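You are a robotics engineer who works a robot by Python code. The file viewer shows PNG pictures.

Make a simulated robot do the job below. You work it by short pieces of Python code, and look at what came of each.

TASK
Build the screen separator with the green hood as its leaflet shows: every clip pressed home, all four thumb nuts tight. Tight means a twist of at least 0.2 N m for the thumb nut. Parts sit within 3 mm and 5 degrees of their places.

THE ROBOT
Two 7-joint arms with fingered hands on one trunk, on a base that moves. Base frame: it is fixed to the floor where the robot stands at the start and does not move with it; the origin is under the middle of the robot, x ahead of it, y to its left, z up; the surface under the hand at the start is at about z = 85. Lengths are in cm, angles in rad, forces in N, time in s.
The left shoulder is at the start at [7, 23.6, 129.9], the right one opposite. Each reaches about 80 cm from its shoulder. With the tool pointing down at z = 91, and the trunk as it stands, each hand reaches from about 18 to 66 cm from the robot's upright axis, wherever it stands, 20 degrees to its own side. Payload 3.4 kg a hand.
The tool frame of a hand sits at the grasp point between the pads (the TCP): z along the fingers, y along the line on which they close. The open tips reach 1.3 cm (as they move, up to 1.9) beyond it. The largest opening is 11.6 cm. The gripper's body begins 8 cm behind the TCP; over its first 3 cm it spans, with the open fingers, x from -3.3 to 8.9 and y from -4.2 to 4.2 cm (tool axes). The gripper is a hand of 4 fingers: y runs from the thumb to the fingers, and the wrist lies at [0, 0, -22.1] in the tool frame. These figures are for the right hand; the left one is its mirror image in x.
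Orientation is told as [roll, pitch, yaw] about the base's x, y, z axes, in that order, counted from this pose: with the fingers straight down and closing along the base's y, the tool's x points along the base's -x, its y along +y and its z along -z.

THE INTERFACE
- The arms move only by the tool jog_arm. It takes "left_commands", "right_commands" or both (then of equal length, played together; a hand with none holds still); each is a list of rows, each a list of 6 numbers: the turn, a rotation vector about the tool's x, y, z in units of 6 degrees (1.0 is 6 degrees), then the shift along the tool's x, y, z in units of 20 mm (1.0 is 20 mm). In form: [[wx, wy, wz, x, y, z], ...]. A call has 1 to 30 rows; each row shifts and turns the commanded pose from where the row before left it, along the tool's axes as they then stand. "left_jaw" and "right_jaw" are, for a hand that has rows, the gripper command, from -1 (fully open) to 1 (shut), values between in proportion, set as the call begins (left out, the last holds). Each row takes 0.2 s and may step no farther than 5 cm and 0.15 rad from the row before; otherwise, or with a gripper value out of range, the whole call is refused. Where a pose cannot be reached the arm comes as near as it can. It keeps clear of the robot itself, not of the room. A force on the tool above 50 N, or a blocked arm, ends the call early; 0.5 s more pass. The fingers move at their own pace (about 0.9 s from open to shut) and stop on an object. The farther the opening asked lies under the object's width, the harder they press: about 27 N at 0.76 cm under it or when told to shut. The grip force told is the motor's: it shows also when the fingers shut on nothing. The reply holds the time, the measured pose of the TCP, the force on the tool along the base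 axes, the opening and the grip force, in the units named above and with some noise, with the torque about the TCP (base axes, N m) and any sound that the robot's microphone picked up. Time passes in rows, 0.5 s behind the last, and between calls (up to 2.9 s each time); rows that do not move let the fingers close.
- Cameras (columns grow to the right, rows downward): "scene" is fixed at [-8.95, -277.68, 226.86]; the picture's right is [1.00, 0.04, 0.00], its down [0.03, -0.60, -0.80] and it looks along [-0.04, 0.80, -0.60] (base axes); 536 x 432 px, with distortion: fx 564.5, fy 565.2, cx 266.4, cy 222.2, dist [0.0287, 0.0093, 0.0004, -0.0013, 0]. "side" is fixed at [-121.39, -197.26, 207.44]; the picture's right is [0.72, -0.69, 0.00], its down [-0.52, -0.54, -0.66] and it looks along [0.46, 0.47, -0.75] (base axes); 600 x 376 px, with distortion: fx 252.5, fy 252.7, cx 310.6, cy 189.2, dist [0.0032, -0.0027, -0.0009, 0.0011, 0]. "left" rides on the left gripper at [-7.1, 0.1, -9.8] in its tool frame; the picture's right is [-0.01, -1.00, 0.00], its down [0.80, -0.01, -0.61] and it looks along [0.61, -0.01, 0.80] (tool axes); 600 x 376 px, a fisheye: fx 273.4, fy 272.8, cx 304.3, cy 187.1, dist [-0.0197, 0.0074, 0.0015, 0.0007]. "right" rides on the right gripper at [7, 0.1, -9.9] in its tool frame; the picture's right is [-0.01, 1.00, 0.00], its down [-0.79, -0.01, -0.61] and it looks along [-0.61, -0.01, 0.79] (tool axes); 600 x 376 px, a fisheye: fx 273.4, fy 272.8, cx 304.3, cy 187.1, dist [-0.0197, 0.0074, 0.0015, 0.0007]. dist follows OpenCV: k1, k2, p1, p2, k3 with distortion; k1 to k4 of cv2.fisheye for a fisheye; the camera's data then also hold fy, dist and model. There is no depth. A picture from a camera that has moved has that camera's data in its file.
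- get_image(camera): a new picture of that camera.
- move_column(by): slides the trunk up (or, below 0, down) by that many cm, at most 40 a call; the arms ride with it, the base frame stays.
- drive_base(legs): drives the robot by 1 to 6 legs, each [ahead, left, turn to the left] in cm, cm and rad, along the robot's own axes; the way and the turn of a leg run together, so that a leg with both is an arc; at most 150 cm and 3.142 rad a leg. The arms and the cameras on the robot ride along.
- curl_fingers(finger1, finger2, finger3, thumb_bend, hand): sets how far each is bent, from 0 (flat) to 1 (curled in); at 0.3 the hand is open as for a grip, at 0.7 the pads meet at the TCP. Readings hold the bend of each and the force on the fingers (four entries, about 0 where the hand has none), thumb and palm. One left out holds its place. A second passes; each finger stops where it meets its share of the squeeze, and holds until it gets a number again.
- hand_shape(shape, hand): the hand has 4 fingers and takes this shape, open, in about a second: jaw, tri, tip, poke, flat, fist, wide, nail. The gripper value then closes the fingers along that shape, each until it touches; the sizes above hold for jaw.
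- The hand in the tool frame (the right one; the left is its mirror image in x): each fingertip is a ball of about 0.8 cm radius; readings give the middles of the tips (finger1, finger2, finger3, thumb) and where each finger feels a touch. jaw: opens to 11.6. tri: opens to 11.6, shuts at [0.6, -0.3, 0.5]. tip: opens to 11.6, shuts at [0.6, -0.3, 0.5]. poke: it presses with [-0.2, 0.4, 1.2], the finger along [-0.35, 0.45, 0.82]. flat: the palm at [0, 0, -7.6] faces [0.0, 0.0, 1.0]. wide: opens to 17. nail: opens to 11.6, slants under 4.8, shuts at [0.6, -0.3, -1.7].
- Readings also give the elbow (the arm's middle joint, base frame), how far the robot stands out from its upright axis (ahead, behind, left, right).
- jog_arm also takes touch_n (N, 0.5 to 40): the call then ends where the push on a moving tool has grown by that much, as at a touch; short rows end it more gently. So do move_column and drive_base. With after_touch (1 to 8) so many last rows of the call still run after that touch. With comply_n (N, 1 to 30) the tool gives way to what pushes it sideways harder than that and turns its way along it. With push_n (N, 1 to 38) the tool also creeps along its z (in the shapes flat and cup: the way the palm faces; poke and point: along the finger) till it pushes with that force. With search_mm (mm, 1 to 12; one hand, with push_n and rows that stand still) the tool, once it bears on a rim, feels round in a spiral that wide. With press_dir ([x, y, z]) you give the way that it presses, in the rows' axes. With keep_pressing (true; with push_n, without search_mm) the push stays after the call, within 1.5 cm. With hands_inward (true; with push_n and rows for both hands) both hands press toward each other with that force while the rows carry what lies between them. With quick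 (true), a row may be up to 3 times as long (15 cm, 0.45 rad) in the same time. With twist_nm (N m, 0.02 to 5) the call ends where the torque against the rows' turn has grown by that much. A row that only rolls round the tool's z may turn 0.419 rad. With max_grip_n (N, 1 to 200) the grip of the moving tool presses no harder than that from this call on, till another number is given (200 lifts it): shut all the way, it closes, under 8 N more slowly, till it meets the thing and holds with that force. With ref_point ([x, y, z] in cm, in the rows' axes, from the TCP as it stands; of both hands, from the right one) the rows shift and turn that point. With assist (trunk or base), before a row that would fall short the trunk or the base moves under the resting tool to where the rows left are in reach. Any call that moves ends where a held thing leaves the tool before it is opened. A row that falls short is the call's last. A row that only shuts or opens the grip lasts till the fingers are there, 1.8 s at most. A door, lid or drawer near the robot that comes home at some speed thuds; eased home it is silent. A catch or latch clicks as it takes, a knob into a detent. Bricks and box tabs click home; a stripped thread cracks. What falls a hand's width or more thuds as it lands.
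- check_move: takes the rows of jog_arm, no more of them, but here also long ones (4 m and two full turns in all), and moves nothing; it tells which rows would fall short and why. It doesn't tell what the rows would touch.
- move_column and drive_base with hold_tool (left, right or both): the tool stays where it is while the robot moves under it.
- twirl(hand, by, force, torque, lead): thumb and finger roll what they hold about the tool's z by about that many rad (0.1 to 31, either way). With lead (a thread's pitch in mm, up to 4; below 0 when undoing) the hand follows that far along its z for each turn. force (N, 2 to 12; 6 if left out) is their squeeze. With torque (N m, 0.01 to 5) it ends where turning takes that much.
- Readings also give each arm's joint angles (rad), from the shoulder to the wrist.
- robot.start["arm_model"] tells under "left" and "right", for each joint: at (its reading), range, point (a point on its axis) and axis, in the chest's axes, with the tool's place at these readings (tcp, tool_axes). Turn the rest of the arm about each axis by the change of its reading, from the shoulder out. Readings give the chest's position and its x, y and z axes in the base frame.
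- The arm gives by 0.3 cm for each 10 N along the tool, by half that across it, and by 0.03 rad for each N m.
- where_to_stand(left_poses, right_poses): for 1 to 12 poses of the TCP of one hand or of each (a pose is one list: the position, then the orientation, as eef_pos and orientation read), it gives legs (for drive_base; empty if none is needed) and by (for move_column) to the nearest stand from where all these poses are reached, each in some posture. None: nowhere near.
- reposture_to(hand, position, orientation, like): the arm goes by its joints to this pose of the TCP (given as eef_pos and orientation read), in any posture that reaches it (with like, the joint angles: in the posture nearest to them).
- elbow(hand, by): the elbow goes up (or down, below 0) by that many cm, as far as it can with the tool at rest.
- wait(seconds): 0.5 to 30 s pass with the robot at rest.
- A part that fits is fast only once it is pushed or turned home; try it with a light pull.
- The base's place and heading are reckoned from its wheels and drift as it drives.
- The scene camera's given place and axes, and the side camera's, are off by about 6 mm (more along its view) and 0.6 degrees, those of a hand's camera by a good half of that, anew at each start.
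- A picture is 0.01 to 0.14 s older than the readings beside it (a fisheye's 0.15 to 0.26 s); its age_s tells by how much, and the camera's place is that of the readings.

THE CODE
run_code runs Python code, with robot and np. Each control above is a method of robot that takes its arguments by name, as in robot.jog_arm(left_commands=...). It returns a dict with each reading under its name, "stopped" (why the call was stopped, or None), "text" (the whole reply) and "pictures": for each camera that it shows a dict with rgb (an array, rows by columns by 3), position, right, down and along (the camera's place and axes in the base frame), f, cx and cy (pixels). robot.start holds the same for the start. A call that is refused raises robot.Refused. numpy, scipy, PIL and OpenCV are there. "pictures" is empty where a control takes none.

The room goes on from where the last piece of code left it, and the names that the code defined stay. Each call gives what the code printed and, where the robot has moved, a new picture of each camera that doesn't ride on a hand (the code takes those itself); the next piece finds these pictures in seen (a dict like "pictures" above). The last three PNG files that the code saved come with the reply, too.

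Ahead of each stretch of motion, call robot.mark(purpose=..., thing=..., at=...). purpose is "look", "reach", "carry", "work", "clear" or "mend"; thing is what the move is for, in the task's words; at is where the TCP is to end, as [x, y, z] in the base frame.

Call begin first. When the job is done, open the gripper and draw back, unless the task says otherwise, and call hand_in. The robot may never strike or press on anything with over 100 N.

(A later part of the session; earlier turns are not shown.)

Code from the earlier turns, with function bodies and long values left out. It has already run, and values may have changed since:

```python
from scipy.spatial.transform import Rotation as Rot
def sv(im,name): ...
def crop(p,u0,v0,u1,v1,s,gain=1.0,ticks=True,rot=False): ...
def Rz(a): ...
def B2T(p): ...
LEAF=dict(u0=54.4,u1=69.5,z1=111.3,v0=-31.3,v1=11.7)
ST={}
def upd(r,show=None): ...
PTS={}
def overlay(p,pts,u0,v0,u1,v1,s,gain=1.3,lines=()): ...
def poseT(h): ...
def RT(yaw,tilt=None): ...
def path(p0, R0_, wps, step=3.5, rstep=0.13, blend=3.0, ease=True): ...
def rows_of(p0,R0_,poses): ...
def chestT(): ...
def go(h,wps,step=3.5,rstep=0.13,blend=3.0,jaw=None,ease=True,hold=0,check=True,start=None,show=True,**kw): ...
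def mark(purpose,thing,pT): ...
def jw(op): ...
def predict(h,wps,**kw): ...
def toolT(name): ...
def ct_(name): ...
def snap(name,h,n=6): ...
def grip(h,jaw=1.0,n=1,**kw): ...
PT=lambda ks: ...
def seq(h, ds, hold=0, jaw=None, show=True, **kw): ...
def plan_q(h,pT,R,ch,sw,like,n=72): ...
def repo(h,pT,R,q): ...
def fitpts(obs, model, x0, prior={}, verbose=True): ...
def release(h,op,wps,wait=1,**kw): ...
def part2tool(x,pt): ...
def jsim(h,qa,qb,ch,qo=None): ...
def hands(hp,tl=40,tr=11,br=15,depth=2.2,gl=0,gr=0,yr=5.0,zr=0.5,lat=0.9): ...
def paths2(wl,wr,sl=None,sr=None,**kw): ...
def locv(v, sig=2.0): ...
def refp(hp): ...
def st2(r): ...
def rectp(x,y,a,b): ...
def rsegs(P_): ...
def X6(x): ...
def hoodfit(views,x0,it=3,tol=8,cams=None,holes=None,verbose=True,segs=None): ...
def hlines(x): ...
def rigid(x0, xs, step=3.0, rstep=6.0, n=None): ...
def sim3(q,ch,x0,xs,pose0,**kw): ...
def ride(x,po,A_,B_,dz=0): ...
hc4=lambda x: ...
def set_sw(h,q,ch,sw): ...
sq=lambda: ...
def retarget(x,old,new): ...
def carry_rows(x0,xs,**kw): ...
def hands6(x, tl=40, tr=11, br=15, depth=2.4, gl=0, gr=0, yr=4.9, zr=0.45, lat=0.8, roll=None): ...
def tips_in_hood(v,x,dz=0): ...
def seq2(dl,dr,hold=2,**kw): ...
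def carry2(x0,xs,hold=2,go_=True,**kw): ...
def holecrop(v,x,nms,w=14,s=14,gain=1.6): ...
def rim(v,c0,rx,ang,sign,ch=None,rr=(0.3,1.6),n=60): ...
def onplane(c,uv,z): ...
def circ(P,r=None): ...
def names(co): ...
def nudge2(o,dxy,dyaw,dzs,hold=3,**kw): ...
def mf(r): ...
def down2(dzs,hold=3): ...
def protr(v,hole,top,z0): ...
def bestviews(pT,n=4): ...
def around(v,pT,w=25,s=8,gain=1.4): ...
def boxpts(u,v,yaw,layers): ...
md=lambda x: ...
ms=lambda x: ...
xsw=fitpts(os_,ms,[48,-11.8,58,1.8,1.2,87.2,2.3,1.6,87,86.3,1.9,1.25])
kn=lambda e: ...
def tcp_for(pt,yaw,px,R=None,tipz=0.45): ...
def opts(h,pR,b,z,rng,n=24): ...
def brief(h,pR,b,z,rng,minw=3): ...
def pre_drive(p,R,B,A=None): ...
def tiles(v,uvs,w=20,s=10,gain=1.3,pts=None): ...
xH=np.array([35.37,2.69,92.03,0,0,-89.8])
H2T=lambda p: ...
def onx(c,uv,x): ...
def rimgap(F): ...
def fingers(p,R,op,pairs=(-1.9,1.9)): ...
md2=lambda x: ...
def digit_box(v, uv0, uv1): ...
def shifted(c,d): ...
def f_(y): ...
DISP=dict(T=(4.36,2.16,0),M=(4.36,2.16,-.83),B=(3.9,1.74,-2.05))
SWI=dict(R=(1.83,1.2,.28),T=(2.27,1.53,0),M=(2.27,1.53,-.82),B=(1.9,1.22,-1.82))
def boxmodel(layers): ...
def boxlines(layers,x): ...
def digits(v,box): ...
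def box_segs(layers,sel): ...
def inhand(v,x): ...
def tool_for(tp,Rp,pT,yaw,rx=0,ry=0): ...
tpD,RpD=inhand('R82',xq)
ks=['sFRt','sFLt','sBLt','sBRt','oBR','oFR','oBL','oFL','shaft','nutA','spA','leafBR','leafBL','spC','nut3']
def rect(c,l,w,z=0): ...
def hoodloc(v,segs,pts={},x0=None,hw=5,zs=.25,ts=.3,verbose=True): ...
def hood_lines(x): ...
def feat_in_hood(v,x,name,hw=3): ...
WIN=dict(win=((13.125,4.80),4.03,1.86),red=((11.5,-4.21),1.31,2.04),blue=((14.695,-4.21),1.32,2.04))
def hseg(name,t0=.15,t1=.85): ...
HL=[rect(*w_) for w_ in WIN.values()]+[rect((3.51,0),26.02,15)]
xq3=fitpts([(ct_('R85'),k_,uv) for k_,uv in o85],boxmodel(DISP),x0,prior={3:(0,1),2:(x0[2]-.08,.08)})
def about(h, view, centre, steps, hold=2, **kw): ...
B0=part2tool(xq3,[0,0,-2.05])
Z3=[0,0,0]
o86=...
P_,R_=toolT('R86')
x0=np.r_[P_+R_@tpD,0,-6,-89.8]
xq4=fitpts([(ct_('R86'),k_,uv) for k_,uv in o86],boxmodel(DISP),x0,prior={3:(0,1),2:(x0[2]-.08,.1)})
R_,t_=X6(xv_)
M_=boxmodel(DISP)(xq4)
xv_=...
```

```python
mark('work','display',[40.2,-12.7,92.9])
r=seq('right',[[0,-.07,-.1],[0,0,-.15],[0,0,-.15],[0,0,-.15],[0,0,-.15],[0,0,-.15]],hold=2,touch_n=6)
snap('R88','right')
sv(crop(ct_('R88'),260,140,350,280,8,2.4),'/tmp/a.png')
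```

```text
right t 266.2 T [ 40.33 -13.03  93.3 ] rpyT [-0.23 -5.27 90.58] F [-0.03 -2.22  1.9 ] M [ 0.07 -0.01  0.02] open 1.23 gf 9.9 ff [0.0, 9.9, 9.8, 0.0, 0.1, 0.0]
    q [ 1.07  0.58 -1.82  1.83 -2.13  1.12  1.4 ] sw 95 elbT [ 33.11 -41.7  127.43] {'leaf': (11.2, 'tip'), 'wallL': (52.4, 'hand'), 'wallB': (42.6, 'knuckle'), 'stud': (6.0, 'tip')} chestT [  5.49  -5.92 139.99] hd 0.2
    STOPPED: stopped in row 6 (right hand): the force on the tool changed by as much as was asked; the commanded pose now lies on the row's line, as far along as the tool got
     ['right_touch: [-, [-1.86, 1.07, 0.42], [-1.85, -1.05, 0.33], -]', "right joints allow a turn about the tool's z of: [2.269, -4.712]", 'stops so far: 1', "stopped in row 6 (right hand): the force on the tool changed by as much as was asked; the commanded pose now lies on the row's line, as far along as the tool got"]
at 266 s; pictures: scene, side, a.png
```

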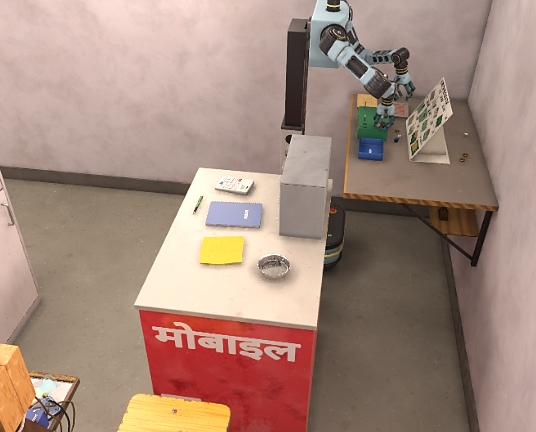

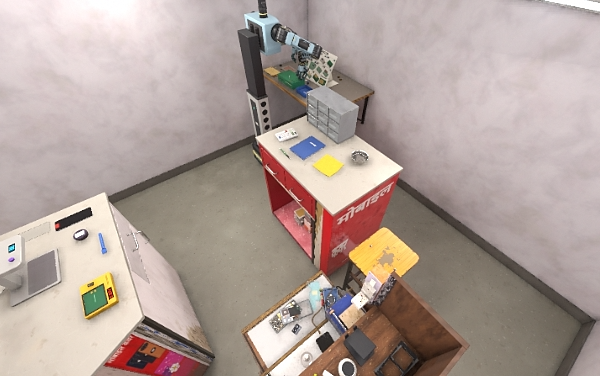

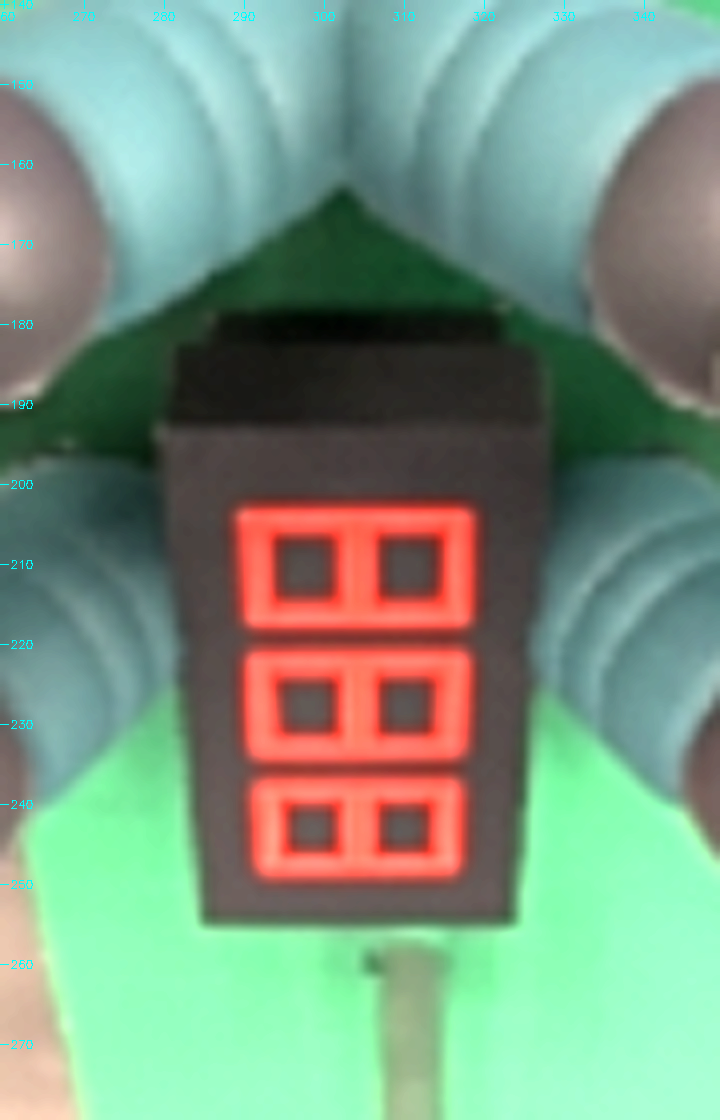

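```python
p_,Rh=poseT('right')
r=release('right',3.0,[(np.array([0,.1,1.2]),None),(p_+[0,.9,2.1],RT(90.3))],wait=2,step=1.0,blend=.5)
snap('R89','right')
xv_=hoodloc('R89',[('front',.8,.95),('back',.05,.5),('left',.5,.68),'blueF','blueL','blueR',('right',.1,.45)],{},x0=xH+[.15,0,0,0,0,0],hw=4)
sv(overlay(ct_('R89'),{},230,110,400,290,6,1.8,lines=hood_lines(xv_)),'/tmp/a.png')
```

```text
right t 268.5 T [ 40.39 -12.    95.46] rpyT [ 0.17  0.17 90.06] F [-0.83  1.01  0.2 ] M [ 0.03 -0.03  0.02] open 2.97 gf 0.0 ff [0.1, 0.0, 0.0, 0.0, 0.0, 0.0]
    q [ 1.12  0.5  -1.8   1.83 -2.09  1.27  1.46] sw 96 elbT [ 34.79 -40.03 128.09] {'leaf': (12.3, 'tip'), 'wallL': (50.4, 'hand'), 'wallB': (42.5, 'knuckle'), 'stud': (5.0, 'tip')} chestT [  5.55  -5.74 139.86] hd 0.2
     ["right joints allow a turn about the tool's z of: [2.094, -4.538]", 'stops so far: 1']
R89 hood [35.57, 2.71, 92.02, -0.09, -0.38, -90.32] d [0.2, 0.02, -0.01, -0.09, -0.38, -0.52] seg [0.2, -0.1, 0.1, -0.1, -0.1, 0.4, -0.3] pts []
at 268 s; pictures: scene, side, a.png
```

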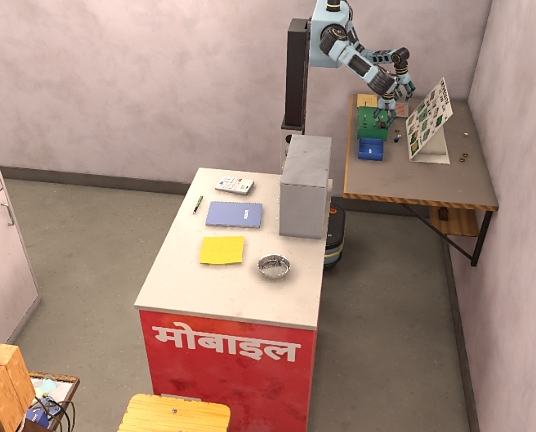

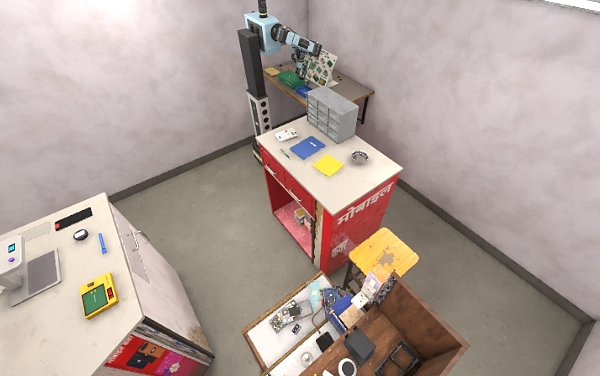

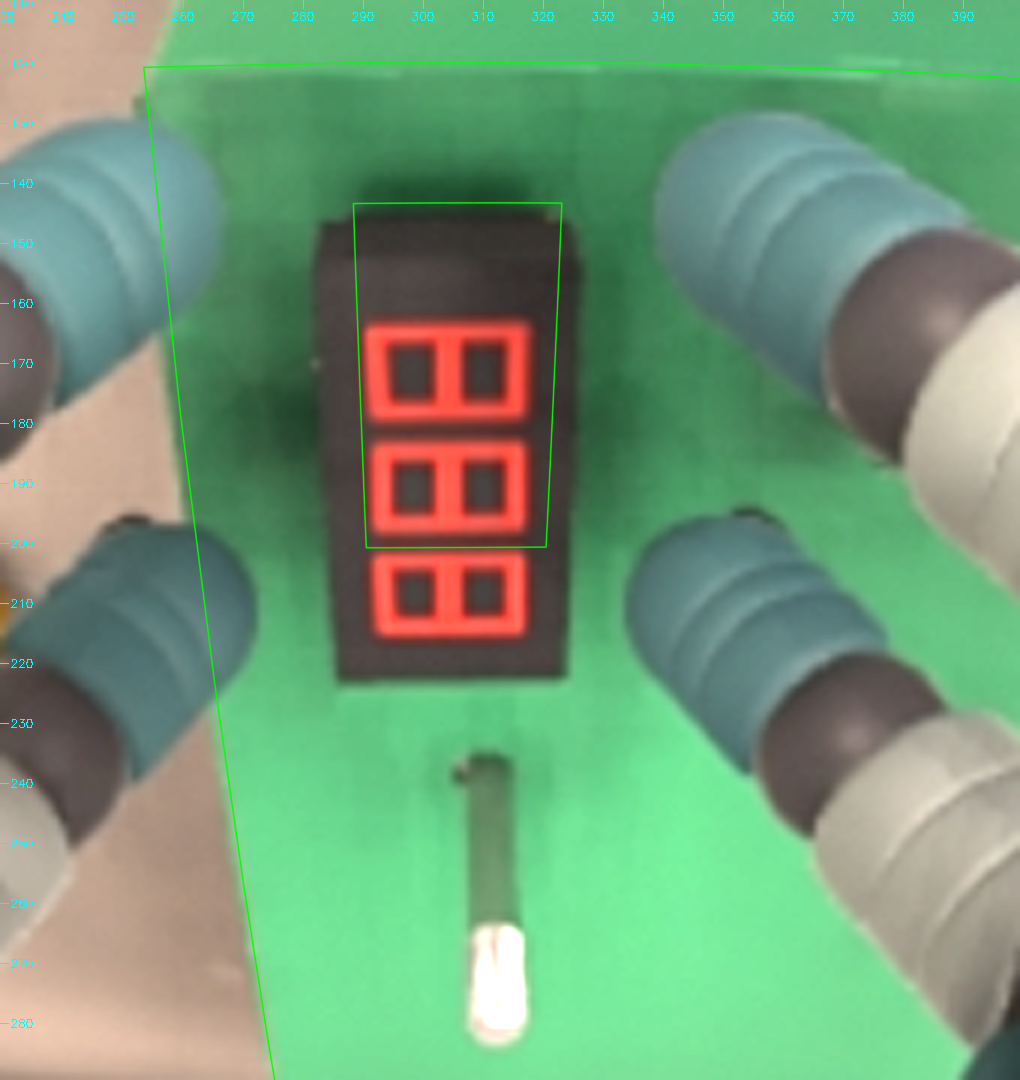

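```python
o89=[('Tb',(281.7,152.3)),('Tc',(326.7,152)),('Td',(323.8,222.7)),('Ta',(285.5,223.6)),('Mb',(283.2,146.2)),('Mc',(324.3,146))]
R_,t_=X6(xv_); x0=np.r_[R_@[13.125,4.8,1.5]+t_,0,4,-90]
xq5=fitpts([(ct_('R89'),k_,uv) for k_,uv in o89],boxmodel(DISP),x0,prior={3:(0,1.5)})
M_=boxmodel(DISP)(xq5); print({k_:(R_.T@(M_[k_]-t_)).round(2).tolist() for k_ in ('Ba','Bb','Bc','Bd','Ta','Tb')}); print(toolT('R89')[0])
```

```text
x [40.383, -10.529, 93.746, 0.526, 7.003, -90.004] 
sd [0.011, 0.052, 0.079, 0.872, 0.836, 0.295] 
res [0.3, 0.2, -0.5, -0.1, -0.2, 0.2, 0.1, -0.1, -0.3, 0.0, 0.5, -0.3, 0.1]
{'Ba': [11.02, 5.76, -0.13], 'Bb': [14.89, 5.79, -0.63], 'Bc': [14.9, 4.05, -0.65], 'Bd': [11.03, 4.02, -0.15], 'Ta': [11.06, 5.95, 1.94], 'Tb': [15.38, 5.98, 1.38]}
[ 40.46 -12.01  95.5 ]
at 268 s; pictures: none, as the robot has not moved
```

```python
r=seq('right',[[-.03,.5,.05],[-.04,.7,0],[0,.35,0]],hold=1,jaw=1.0,max_grip_n=14,show=False)
print(ST['right_fingertips'],poseT('right')[0])
r=seq('right',[[0,0,-.25],[0,0,-.2],[0,-.03,-.2],[0,-.03,-.2],[0,0,-.2],[0,0,-.2]],hold=2,touch_n=6)
snap('R90','right')
sv(crop(ct_('R90'),230,110,400,290,6,1.8),'/tmp/a.png')
```

```text
[[1.91, 0.81, 0.55], [-1.91, 0.53, 0.53], [-1.91, -0.87, 0.49], [1.94, -0.57, 0.52]] [ 40.53 -10.34  95.43]
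right t 271.6 T [ 40.32 -10.37  94.75] rpyT [ 0.17  0.11 90.06] F [0.05 0.41 1.  ] M [-0.03 -0.02 -0.02] open 0.0 gf 14.0 ff [0.0, 0.0, 0.0, 0.0, 0.0, 0.0]
    q [ 1.1   0.44 -1.8   1.78 -2.1   1.27  1.48] sw 97 elbT [ 35.22 -38.86 127.54] {'leaf': (12.0, 'tip'), 'wallL': (48.9, 'hand'), 'wallB': (42.6, 'knuckle'), 'stud': (3.9, 'tip')} chestT [  5.55  -5.77 139.85] hd 0.2
    STOPPED: stopped in row 6 (right hand): the force on the tool changed by as much as was asked; the commanded pose now lies on the row's line, as far along as the tool got
     ["right joints allow a turn about the tool's z of: [2.094, -4.712]", 'stops so far: 1', "stopped in row 6 (right hand): the force on the tool changed by as much as was asked; the commanded pose now lies on the row's line, as far along as the tool got"]
at 272 s; pictures: scene, side, a.png
```

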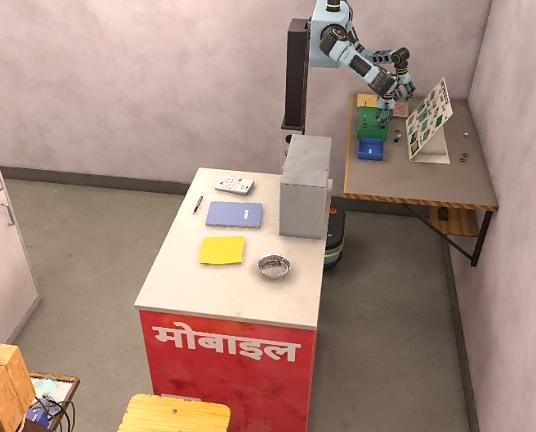

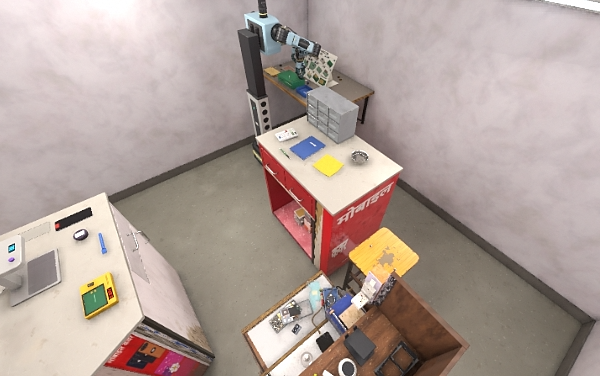

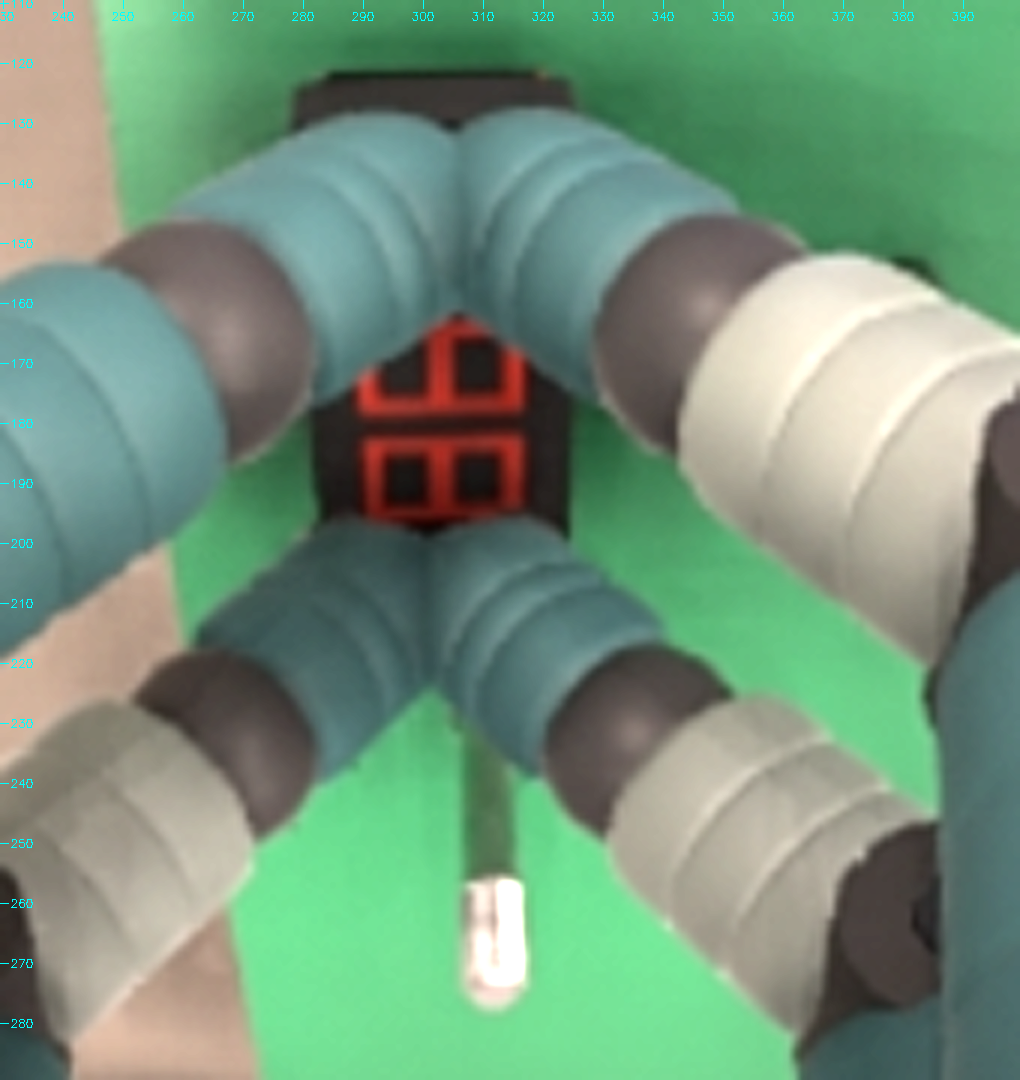

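```python
r=seq('right',[[0,0,-.2],[0,0,-.2],[0,0,-.2],[0,0,-.2],[0,0,-.2],[0,0,-.15]],hold=3,touch_n=22)
snap('R91','right')
sv(crop(ct_('R91'),230,110,400,290,6,1.8),'/tmp/a.png')
```

```text
right t 273.5 T [ 40.33 -10.39  94.23] rpyT [ 0.06 -0.11 90.01] F [-0.97 -1.93 15.1 ] M [0.07 0.02 0.04] open 0.0 gf 14.1 ff [0.0, 0.1, 0.0, 0.1, 0.0, 0.0]
    q [ 1.09  0.44 -1.8   1.76 -2.11  1.25  1.46] sw 97 elbT [ 34.78 -38.39 127.26] {'leaf': (11.8, 'tip'), 'wallL': (48.9, 'hand'), 'wallB': (42.7, 'knuckle'), 'stud': (4.0, 'knuckle')} chestT [  5.24  -5.81 139.85] hd 0.2
     ['left_mean force: [-0.24, -0.25, -0.42]', 'right_mean force: [-0.61, -2.09, 15.51]', "right joints allow a turn about the tool's z of: [2.094, -4.712]", 'heard: snap', 'stops so far: 1']
at 274 s; pictures: scene, side, a.png
```

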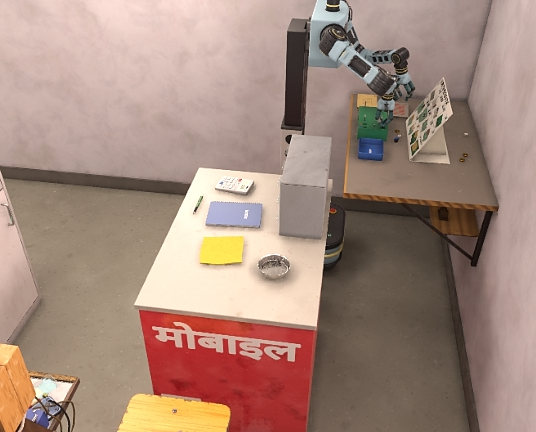

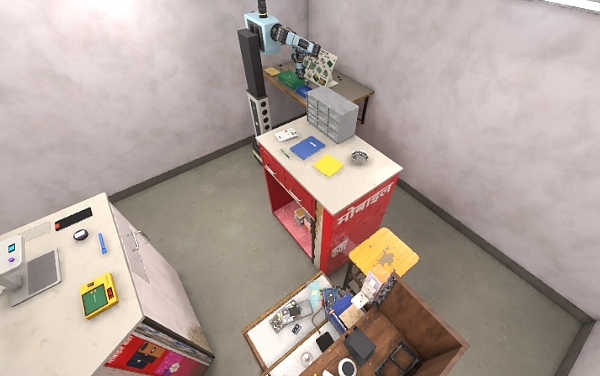

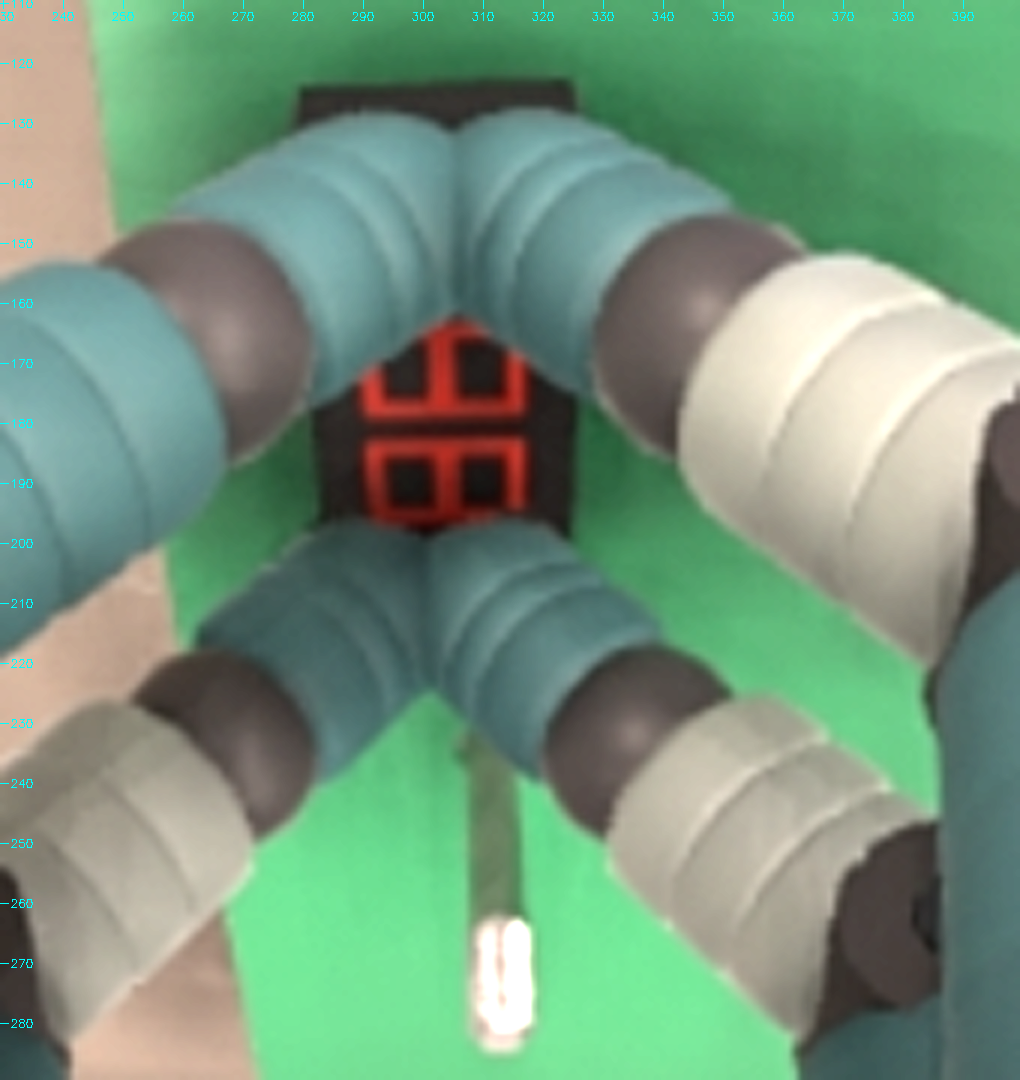

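```python
def hand_sph(h,p,R,op):
    F=fingers(p,R,op); sx=1 if h=='right' else -1; ex=[]
    for y in (-2.2,0,2.2):
        for x in (-1.2,1.2):
            for z in (-9.8,-12): ex.append(np.r_[p+R@[x,y,z],2.1])
    for z in (-14,-18,-22): ex.append(np.r_[p+R@[0,0,z],4.1])
    ex.append(np.r_[p+R@[sx*8.0,0,-11.3],2.6]); ex.append(np.r_[p+R@[sx*5,0,-13],1.6])
    return np.vstack([F,ex])
def sd_box(P,c,yaw,l,w,z0,z1):
    Q=(P[:,:3]-[c[0],c[1],(z0+z1)/2])@Rz(np.radians(yaw)); d=np.abs(Q)-[l/2,w/2,(z1-z0)/2]; return np.linalg.norm(np.maximum(d,0),axis=1)+np.minimum(d.max(1),0)-P[:,3]
def sd_cyl(P,c,r,z0,z1):
    d=np.c_[np.hypot(P[:,0]-c[0],P[:,1]-c[1])-r,np.abs(P[:,2]-(z0+z1)/2)-(z1-z0)/2]; return np.linalg.norm(np.maximum(d,0),axis=1)+np.minimum(d.max(1),0)-P[:,3]
def sd_leaf(P):
    a=np.array([53.7,85.3]); b=np.array([LEAF['u1'],LEAF['z1']]); d=b-a; s=np.clip(((P[:,[0,2]]-a)@d)/(d@d),0,1); d2=np.linalg.norm(P[:,[0,2]]-a-s[:,None]*d,axis=1)
    return np.hypot(d2,np.maximum(0,np.maximum(P[:,1]-LEAF['v1'],LEAF['v0']-P[:,1])))-P[:,3]
OBST={'hood':('b',H2T([3.51,0,0]),-89.8,26.02,15,85,92.03),'disp':('b',H2T([13.125,4.8,0]),-89.8,4.36,2.16,92,92.88),'shaft':('c',H2T([13.12,.55,0]),.3,92,92.85),
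      'bin':('b',(34.9,-25.6),0,12.3,15.4,85,88.55),'spA':('c',(49.65,-7.04),1,85,86.3),'spB':('c',(34.4,13.14),1,85,86.3),'spC':('c',(41.22,37.67),1,85,86.3),'nutA':('c',(48.66,-1.22),1.2,85,85.9),'nut3':('c',(75.34,19.49),1.2,85,85.9),
      'gold':('b',(32.4,31.4),90,18,11.3,85,86.55),'heat':('b',(49.7,24),90,18,11.3,85,86.25),'knob':('c',(48.52,39.2),1.27,85,86.55),'red':('b',(68.17,19.41),-62.3,2.27,1.53,85,87.2),'blue':('b',(47.9,-11.85),60,2.27,1.53,85,87.2)}
for k_ in ('FL','FR','BL','BR'): OBST['s'+k_]=('c',B2T(PTS['s'+k_+'t']),.3,85,95.75)
def hclear(h,poses,op,skip=(),thr=2.5):
    P=np.vstack([hand_sph(h,p,R,op) for p,R in poses]); o={'leaf':sd_leaf(P).min(),'table':(P[:,2]-P[:,3]-85.1).min(),'wall':(43.2-P[:,1]-P[:,3]).min()}
    for k,b in OBST.items():
        if k not in skip: o[k]=(sd_box if b[0]=='b' else sd_cyl)(P,*b[1:]).min()
    return {k:round(float(v),2) for k,v in o.items() if v<thr}
def RTt(yaw,tilt):
    # tilt>0 raises the +x pair (the wrist leans toward -x)
    return RT(yaw)@Rot.from_rotvec([0,np.radians(tilt),0]).as_matrix()
for t_ in (0,8,14):
    R_=RTt(150,t_); pB,_=tcp_for((47.9,-11.85,86.68),0,-1.9,R=R_); print(t_,pB,(pB+R_@[1.9,0,.45])[2].round(2),hclear('right',[(pB+[0,0,dz],R_) for dz in (0,1,2,4,6,8)],3.1,skip=['blue']))
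    R2_=RTt(90.2,t_); pP,_=tcp_for(H2T([14.695,-4.21,.8]),0,-1.9,R=R2_); OBST['k2']=('c',H2T([13.12,.55,0]),1.27,92,93.6); print('   place',hclear('right',[(pP+[0,0,dz],R2_) for dz in (0,1,2)],3.0)); OBST.pop('k2')
```

```text
0 [ 49.55 -12.8   87.13] 86.68 {'leaf': 1.08, 'table': 0.8, 'hood': 2.17, 'spA': 1.02}
   place {'hood': 0.02, 'shaft': 1.57, 'k2': 0.36}
8 [ 49.48 -12.76  87.39] 87.21 {'leaf': 1.38, 'table': 0.8, 'hood': 1.39, 'spA': 0.99}
   place {'hood': 0.02, 'shaft': 1.47, 'k2': 0.26}
14 [ 49.4  -12.72  87.58] 87.6 {'leaf': 1.63, 'table': 0.8, 'hood': 0.74, 'disp': 2.42, 'spA': 0.97}
   place {'hood': 0.02, 'shaft': 1.39, 'k2': 0.17}
at 274 s; pictures: none, as the robot has not moved
```

```python
RB=RTt(150,5); pB,_=tcp_for((47.9,-11.85,86.6),0,-1.9,R=RB)
p_,Rh=poseT('right'); wp=[(p_+[0,0,2.0],Rh),(np.array([46,-12.2,96.3]),RTt(128,3)),(pB+[0,0,3.2],RB)]
print(hclear('right',path(p_,Rh,wp,step=2.5,blend=1.5)[1:],3.1)); predict('right',wp+[(pB,RB)])
mark('reach','blue switch',pB)
r=go('right',wp,step=2.5,blend=1.5,jaw=jw(3.1),hold=2)
snap('R92','right')
sv(overlay(ct_('R92'),PT(ks),150,60,550,360,3,1.3,lines=HL+boxlines(SWI,[47.9,-11.85,86.91,0,0,60])[:1]),'/tmp/a.png')
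sv(crop(ct_('R92'),260,140,350,220,10,1.6),'/tmp/b.png')
```

```text
{'hood': 1.25, 'disp': 2.1, 'blue': 2.08}
pred q [ 1.1   0.26 -1.95  1.25 -2.01  1.01  0.19] sw 85 {'leaf': (0.7, 'tip'), 'wallL': (48.3, 'knuckle'), 'wallB': (31.2, 'cam'), 'stud': (4.0, 'tip')}
right t 276.2 T [ 49.64 -12.86  89.91] rpyT [  0.46   5.1  150.28] F [0.07 0.21 0.1 ] M [0.01 0.02 0.  ] open 3.2 gf 0.0 ff [0.0, 0.1, 0.1, 0.1, 0.1, 0.0]
    q [ 1.15  0.31 -1.92  1.37 -2.01  1.07  0.22] sw 85 elbT [ 36.42 -35.14 128.03] {'leaf': (2.0, 'tip'), 'wallL': (48.3, 'knuckle'), 'wallB': (31.1, 'cam'), 'stud': (7.6, 'hand')} chestT [  5.57  -5.85 139.8 ] hd 0.2
     ['left_mean force: [0.18, 0.05, 0.25]', 'right_mean force: [0.6, -0.07, 0.13]', "right joints allow a turn about the tool's z of: [3.316, -3.316]", 'stops so far: 1']
at 276 s; pictures: scene, side, a.png, b.png
```

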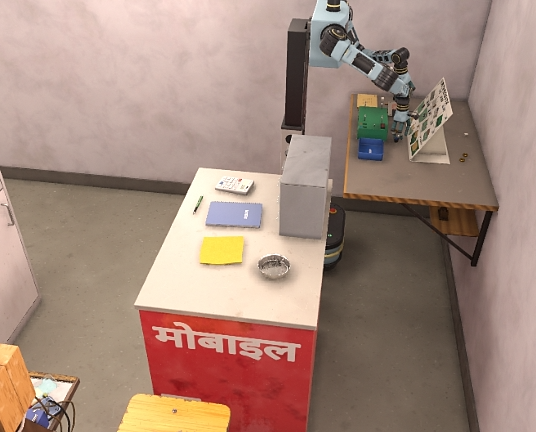

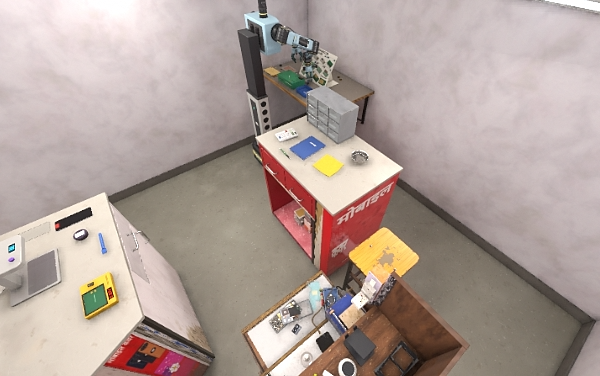

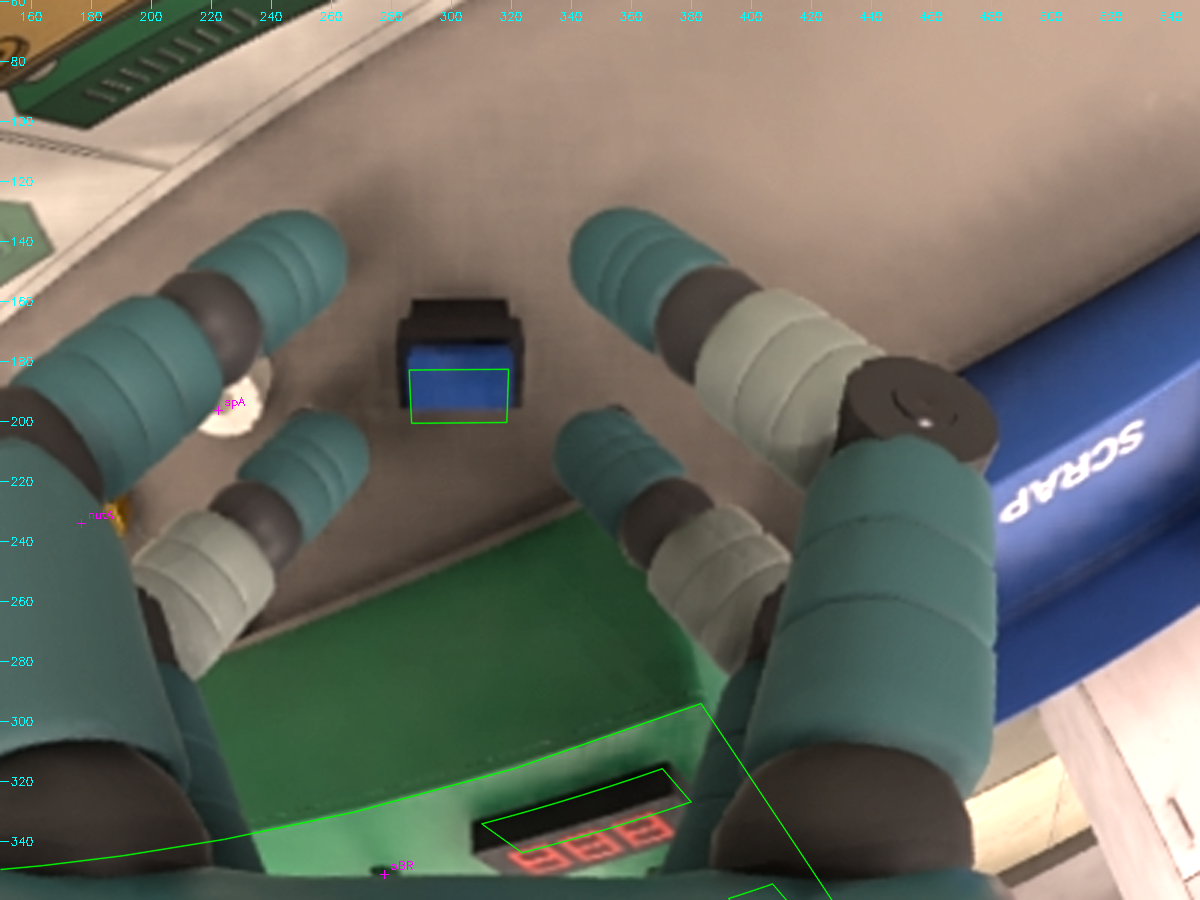

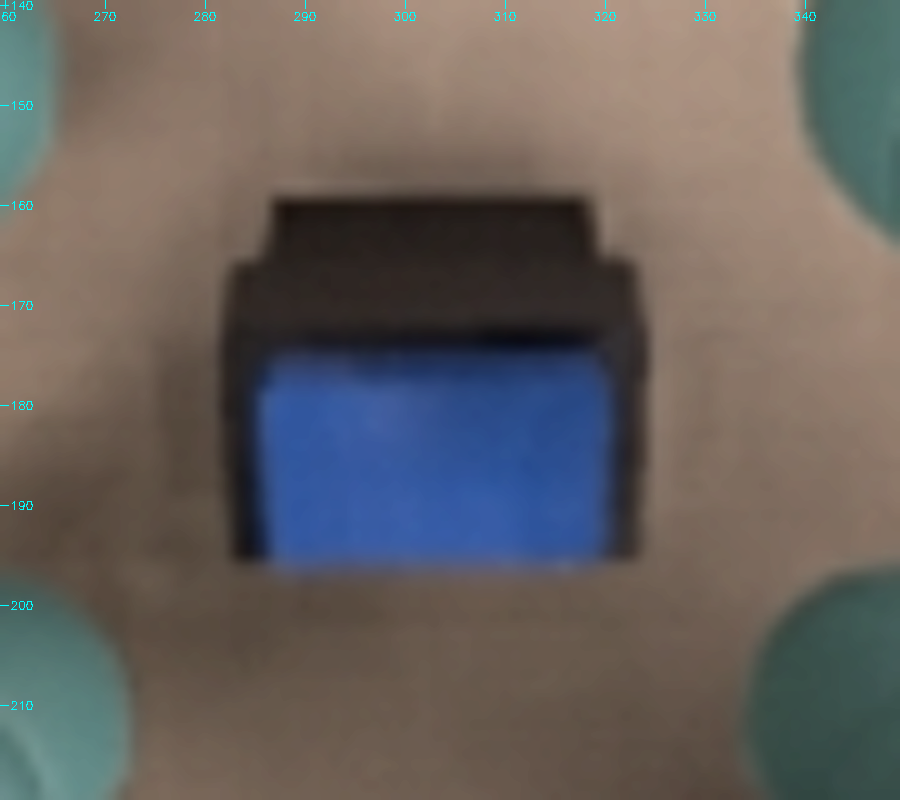

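```python
o92=[('Bc',(287,159.2)),('Bd',(318.3,159)),('Mc',(282.8,165.7)),('Md',(323,165.4)),('Tc',(281.6,172.7)),('Td',(324.5,172.4)),('Tb',(283.1,195.6)),('Ta',(323.3,195.4)),('Rc',(285.3,177.6)),('Rd',(320.8,177.4)),('Rb',(286.3,196.4)),('Ra',(320.2,196.2))]
xs2=fitpts([(ct_('R92'),k_,uv) for k_,uv in o92],ms,xsw,prior={8:(86.91,.06),9:(86.09,.06),5:(87.2,.06)})
xq=fitpts([(ct_('R92'),k_,uv) for k_,uv in o92],boxmodel(SWI),[47.9,-11.85,86.91,0,0,60],prior={3:(0,.3),4:(0,.3)})
print(toolT('R92')[0],pB+[0,0,3.2])
xv_=hoodloc('R92',[('back',.6,.9)],dict(oBR=(277.5,350.5),nutA=(184,232)) if False else {},hw=3)
```

```text
x [48.163, -12.043, 60.011, 1.936, 1.243, 87.208, 2.348, 1.534, 86.913, 86.08, 1.914, 1.396] 
sd [0.021, 0.013, 0.335, 0.023, 0.027, 0.039, 0.02, 0.027, 0.039, 0.044, 0.036, 0.061] 
res [0.1, 0.0, 0.1, -0.0, -0.2, 0.0, 0.2, -0.0, 0.2, 0.0, -0.2, -0.0, -0.1, 0.1, -0.0, -0.1, 0.1, 0.0, 0.0, -0.1, -0.1, 0.0, -0.0, -0.1, 0.0, -0.1, 0.1]
x [48.402, -12.178, 87.363, -0.194, -0.022, 59.997] 
sd [0.038, 0.022, 0.073, 0.3, 0.272, 0.401] 
res [-0.2, 0.4, 0.5, 0.4, -0.2, -0.5, 0.2, -0.5, 0.2, -0.3, -0.2, -0.3, -0.1, 0.5, -0.0, 0.3, 0.4, 0.1, -0.4, -0.0, 0.3, 0.0, -0.4, -0.1, -0.3, -0.0]
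[ 49.61 -12.84  89.93] [ 49.51 -12.78  90.41]
R92 hood [35.41, 2.69, 92.01, -0.0, 0.03, -89.67] d [0.04, 0.0, -0.02, -0.0, 0.03, 0.13] seg [0.0] pts []
at 276 s; pictures: none, as the robot has not moved
```

```python
SWI=dict(R=(1.91,1.23,.29),T=(2.33,1.54,0),M=(2.33,1.54,-.82),B=(1.92,1.21,-1.82))
pB,_=tcp_for((48.13,-12.02,86.6),0,-1.9,R=RB)
r=go('right',[(pB+[0,0,1.2],RB),(pB,RB)],step=.9,blend=.3,start=toolT('R92'),hold=1,show=False)
r=grip('right',jw(1.0),max_grip_n=27)
snap('R93','right')
sv(crop(ct_('R93'),260,160,350,250,10,1.8),'/tmp/a.png')
```

```text
right t 282.7 T [ 49.64 -12.92  87.14] rpyT [ -0.29   5.04 150.22] F [-0.19 -0.12  0.4 ] M [ 0.03 -0.01  0.03] open 1.58 gf 20.6 ff [0.0, 18.7, 18.7, 0.0, 0.0, 0.0]
    q [ 1.09  0.27 -1.93  1.27 -2.04  1.01  0.2 ] sw 85 elbT [ 35.63 -34.16 126.61] {'leaf': (0.5, 'tip'), 'wallL': (48.5, 'knuckle'), 'wallB': (31.0, 'cam'), 'stud': (7.1, 'hand')} chestT [  5.58  -5.84 139.8 ] hd 0.2
     ['left_mean force: [0.01, 0.04, -0.02]', 'right_mean force: [0.16, 0.03, 0.0]', 'right_touch: [-, [-1.92, 1.19, 0.31], [-1.92, -1.18, 0.39], -]', "right joints allow a turn about the tool's z of: [3.316, -3.142]", 'stops so far: 1']
    tips [[1.99, 0.33, -0.02], [-1.84, 1.69, 0.36], [-1.89, -1.66, 0.41], [1.9, -0.75, 0.07]]
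at 283 s; pictures: scene, side, a.png
```

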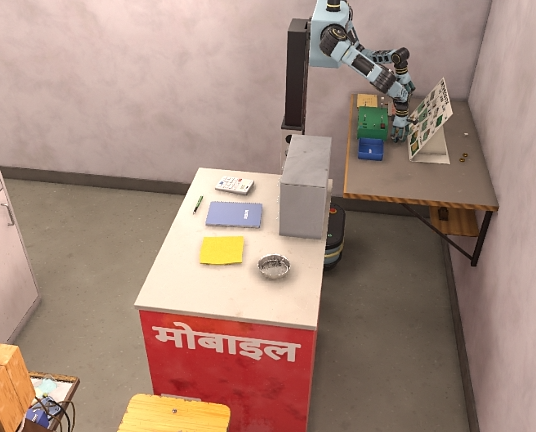

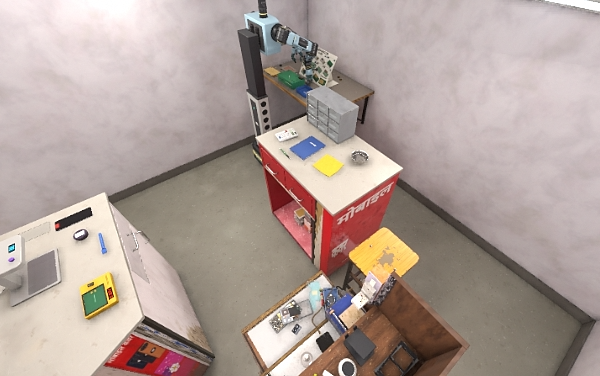

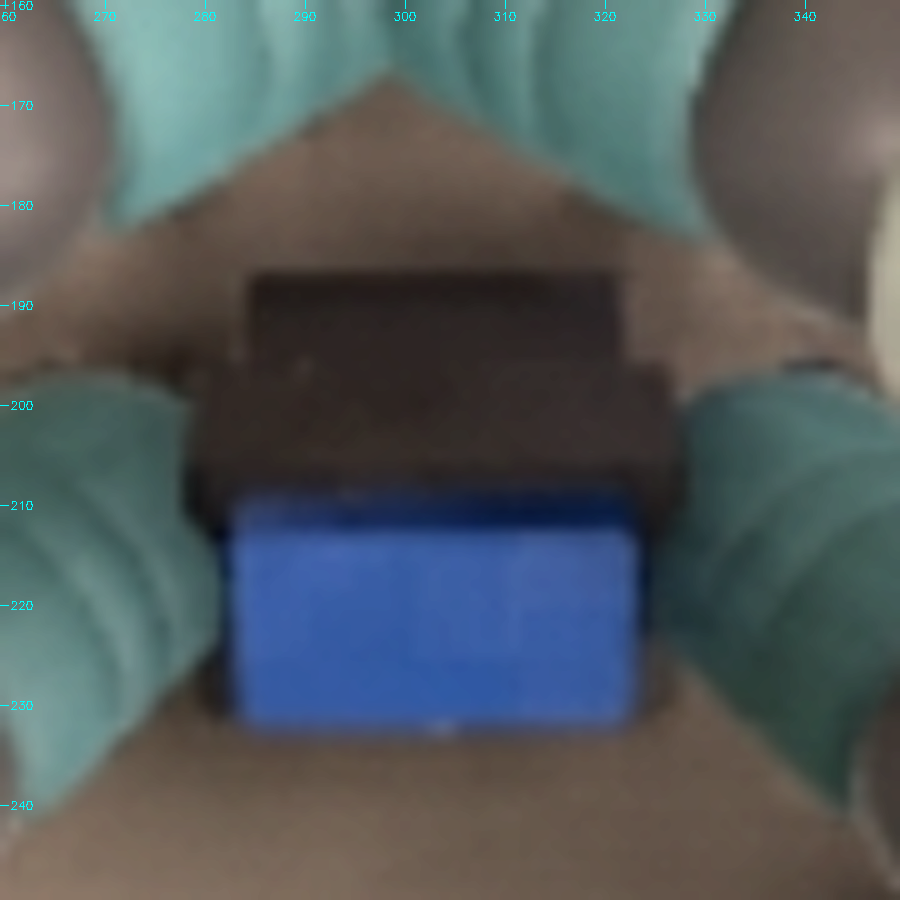

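```python
o93=[('Bc',(284.3,186.6)),('Bd',(321.3,186.5)),('Mc',(279.2,196)),('Md',(326.4,195.7)),('Tc',(278,206)),('Td',(328,205.7)),('Rc',(282.5,212.5)),('Rd',(323.4,212.3)),('Rb',(284,232.5)),('Ra',(322.6,232.2))]
xq=fitpts([(ct_('R93'),k_,uv) for k_,uv in o93],boxmodel(SWI),[48.1,-12,86.91,0,0,60],prior={3:(0,.5),4:(0,.5)})
tpB,RpB=inhand('R93',xq); print(tpB)
p_,Rh=poseT('right'); Rwait=RTt(95,5)
wp=[(p_+[0,0,4],Rh),(np.array([46,-21,96.5]),RTt(135,5)),(np.array([36.5,-32,98.5]),Rwait)]
print(hclear('right',path(p_,Rh,wp,step=3,blend=2)[1:],1.6,skip=['blue'])); predict('right',wp)
mark('carry','blue switch',[36.5,-32,98.5])
r=go('right',wp,step=3,blend=2)
OBST.pop('blue')
chW=chestT(); qk,s_=plan_q('left',(48.5,35.0,95.5),RT(-90),chW,165,[.3,.3,.2,1.2,.2,-1.5,-.3]); print(s_,qk.round(2)); jsim('left',np.array(ST['left_joint angles']),qk,chW)
```

```text
x [48.093, -12.036, 87.072, -0.837, -0.231, 60.266] 
sd [0.038, 0.023, 0.059, 0.572, 0.372, 0.472] 
res [0.2, 0.9, -0.0, 0.7, -0.1, -0.1, 0.3, -0.1, -0.2, 0.0, -0.0, -0.0, -0.4, -0.0, 0.3, -0.1, -0.4, -0.4, 0.2, -0.4, -0.7, -0.2]
[-1.78 -0.01 -0.07]
{'hood': 2.48}
pred q [ 1.23  1.21 -1.93  2.23 -2.18  1.21  1.11] sw 82 {'leaf': (1.3, 'tip'), 'wallL': (48.5, 'knuckle'), 'wallB': (31.0, 'cam'), 'stud': (7.4, 'hand')}
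right t 285.7 T [ 36.4  -32.05  98.48] rpyT [ 0.17  5.04 94.59] F [0.42 0.66 0.6 ] M [-0.    0.04 -0.01] open 1.58 gf 20.2 ff [0.0, 18.5, 18.5, 0.1, 0.0, 0.1]
    q [ 1.22  1.2  -1.92  2.23 -2.17  1.22  1.11] sw 82 elbT [ 23.57 -53.87 134.84] {'leaf': (17.5, 'tip'), 'wallL': (66.4, 'upper'), 'wallB': (46.6, 'knuckle'), 'stud': (23.8, 'knuckle')} chestT [  5.37  -5.84 139.93] hd 0.2
     ['right_touch: [-, [-1.88, 1.17, 0.36], [-1.89, -1.22, 0.45], -]', "right joints allow a turn about the tool's z of: [1.92, -4.189]", 'stops so far: 1']
165.00000000000003 [ 0.18  0.29  0.25  1.5   0.23 -1.75 -0.27]
    {'leaf': (5.4, 'tip'), 'wallL': (3.5, 'hand'), 'wallB': (30.0, 'knuckle'), 'stud': (7.1, 'tip')}  [[50.0, 7.0, 102.0], [51.0, 10.0, 102.0], [52.0, 14.0, 101.0], [53.0, 18.0, 101.0], [53.0, 21.0, 100.0], [53.0, 25.0, 99.0], [52.0, 29.0, 98.0], [50.0, 32.0, 97.0], [49.0, 35.0, 95.0]]
at 286 s; pictures: scene, side
```

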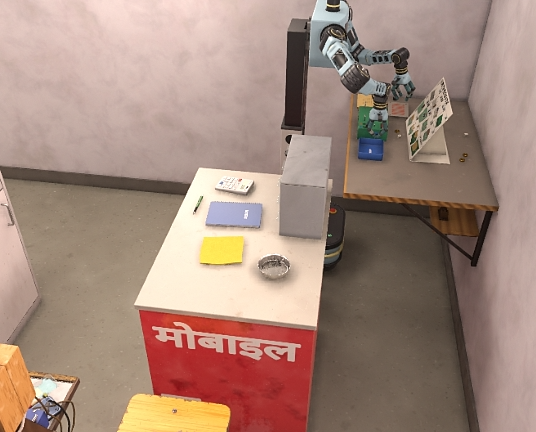

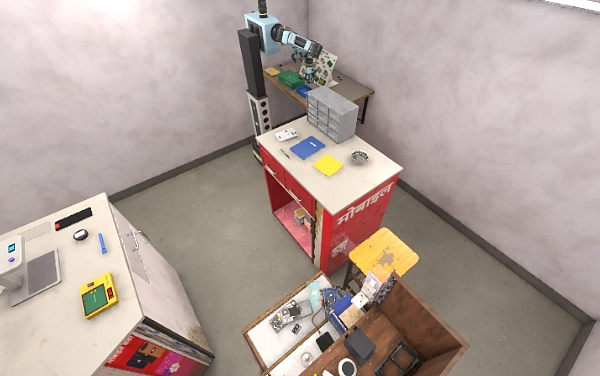

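```python
mark('reach','knob',[48.5,37.3,86.4])
r=repo('left',np.array([48.5,35.0,95.5]),RT(-90),qk)
r=upd(robot.wait(seconds=0.5))
snap('L94','left')
ks=['sFRt','sFLt','sBLt','sBRt','oBR','oFR','oBL','oFL','shaft','nutA','spA','leafBR','leafBL','spC','nut3','knob','spB']
sv(overlay(ct_('L94'),PT(ks),0,0,600,376,2,1.3),'/tmp/a.png')
```

```text
left t 288.3 T [48.39 35.01 95.49] rpyT [ -0.23  -0.11 -89.9 ] F [ 0.61 -0.83 -1.  ] M [-0.01 -0.01  0.  ] open 3.71 gf 0.1 ff [0.0, 0.1, 0.0, 0.0, 0.1, 0.1]
    q [ 0.17  0.3   0.24  1.52  0.26 -1.76 -0.25] sw 164 elbT [ 19.29  26.54 114.74] {'leaf': (18.6, 'cam'), 'wallL': (3.7, 'hand'), 'wallB': (34.7, 'knuckle'), 'stud': (18.2, 'cam')} chestT [  5.37  -5.96 139.85] hd 0.2
     ['right_touch: [-, [-1.93, 1.19, 0.38], [-1.87, -1.18, 0.43], -]', 'stops so far: 1']
at 289 s; pictures: scene, side, a.png
```

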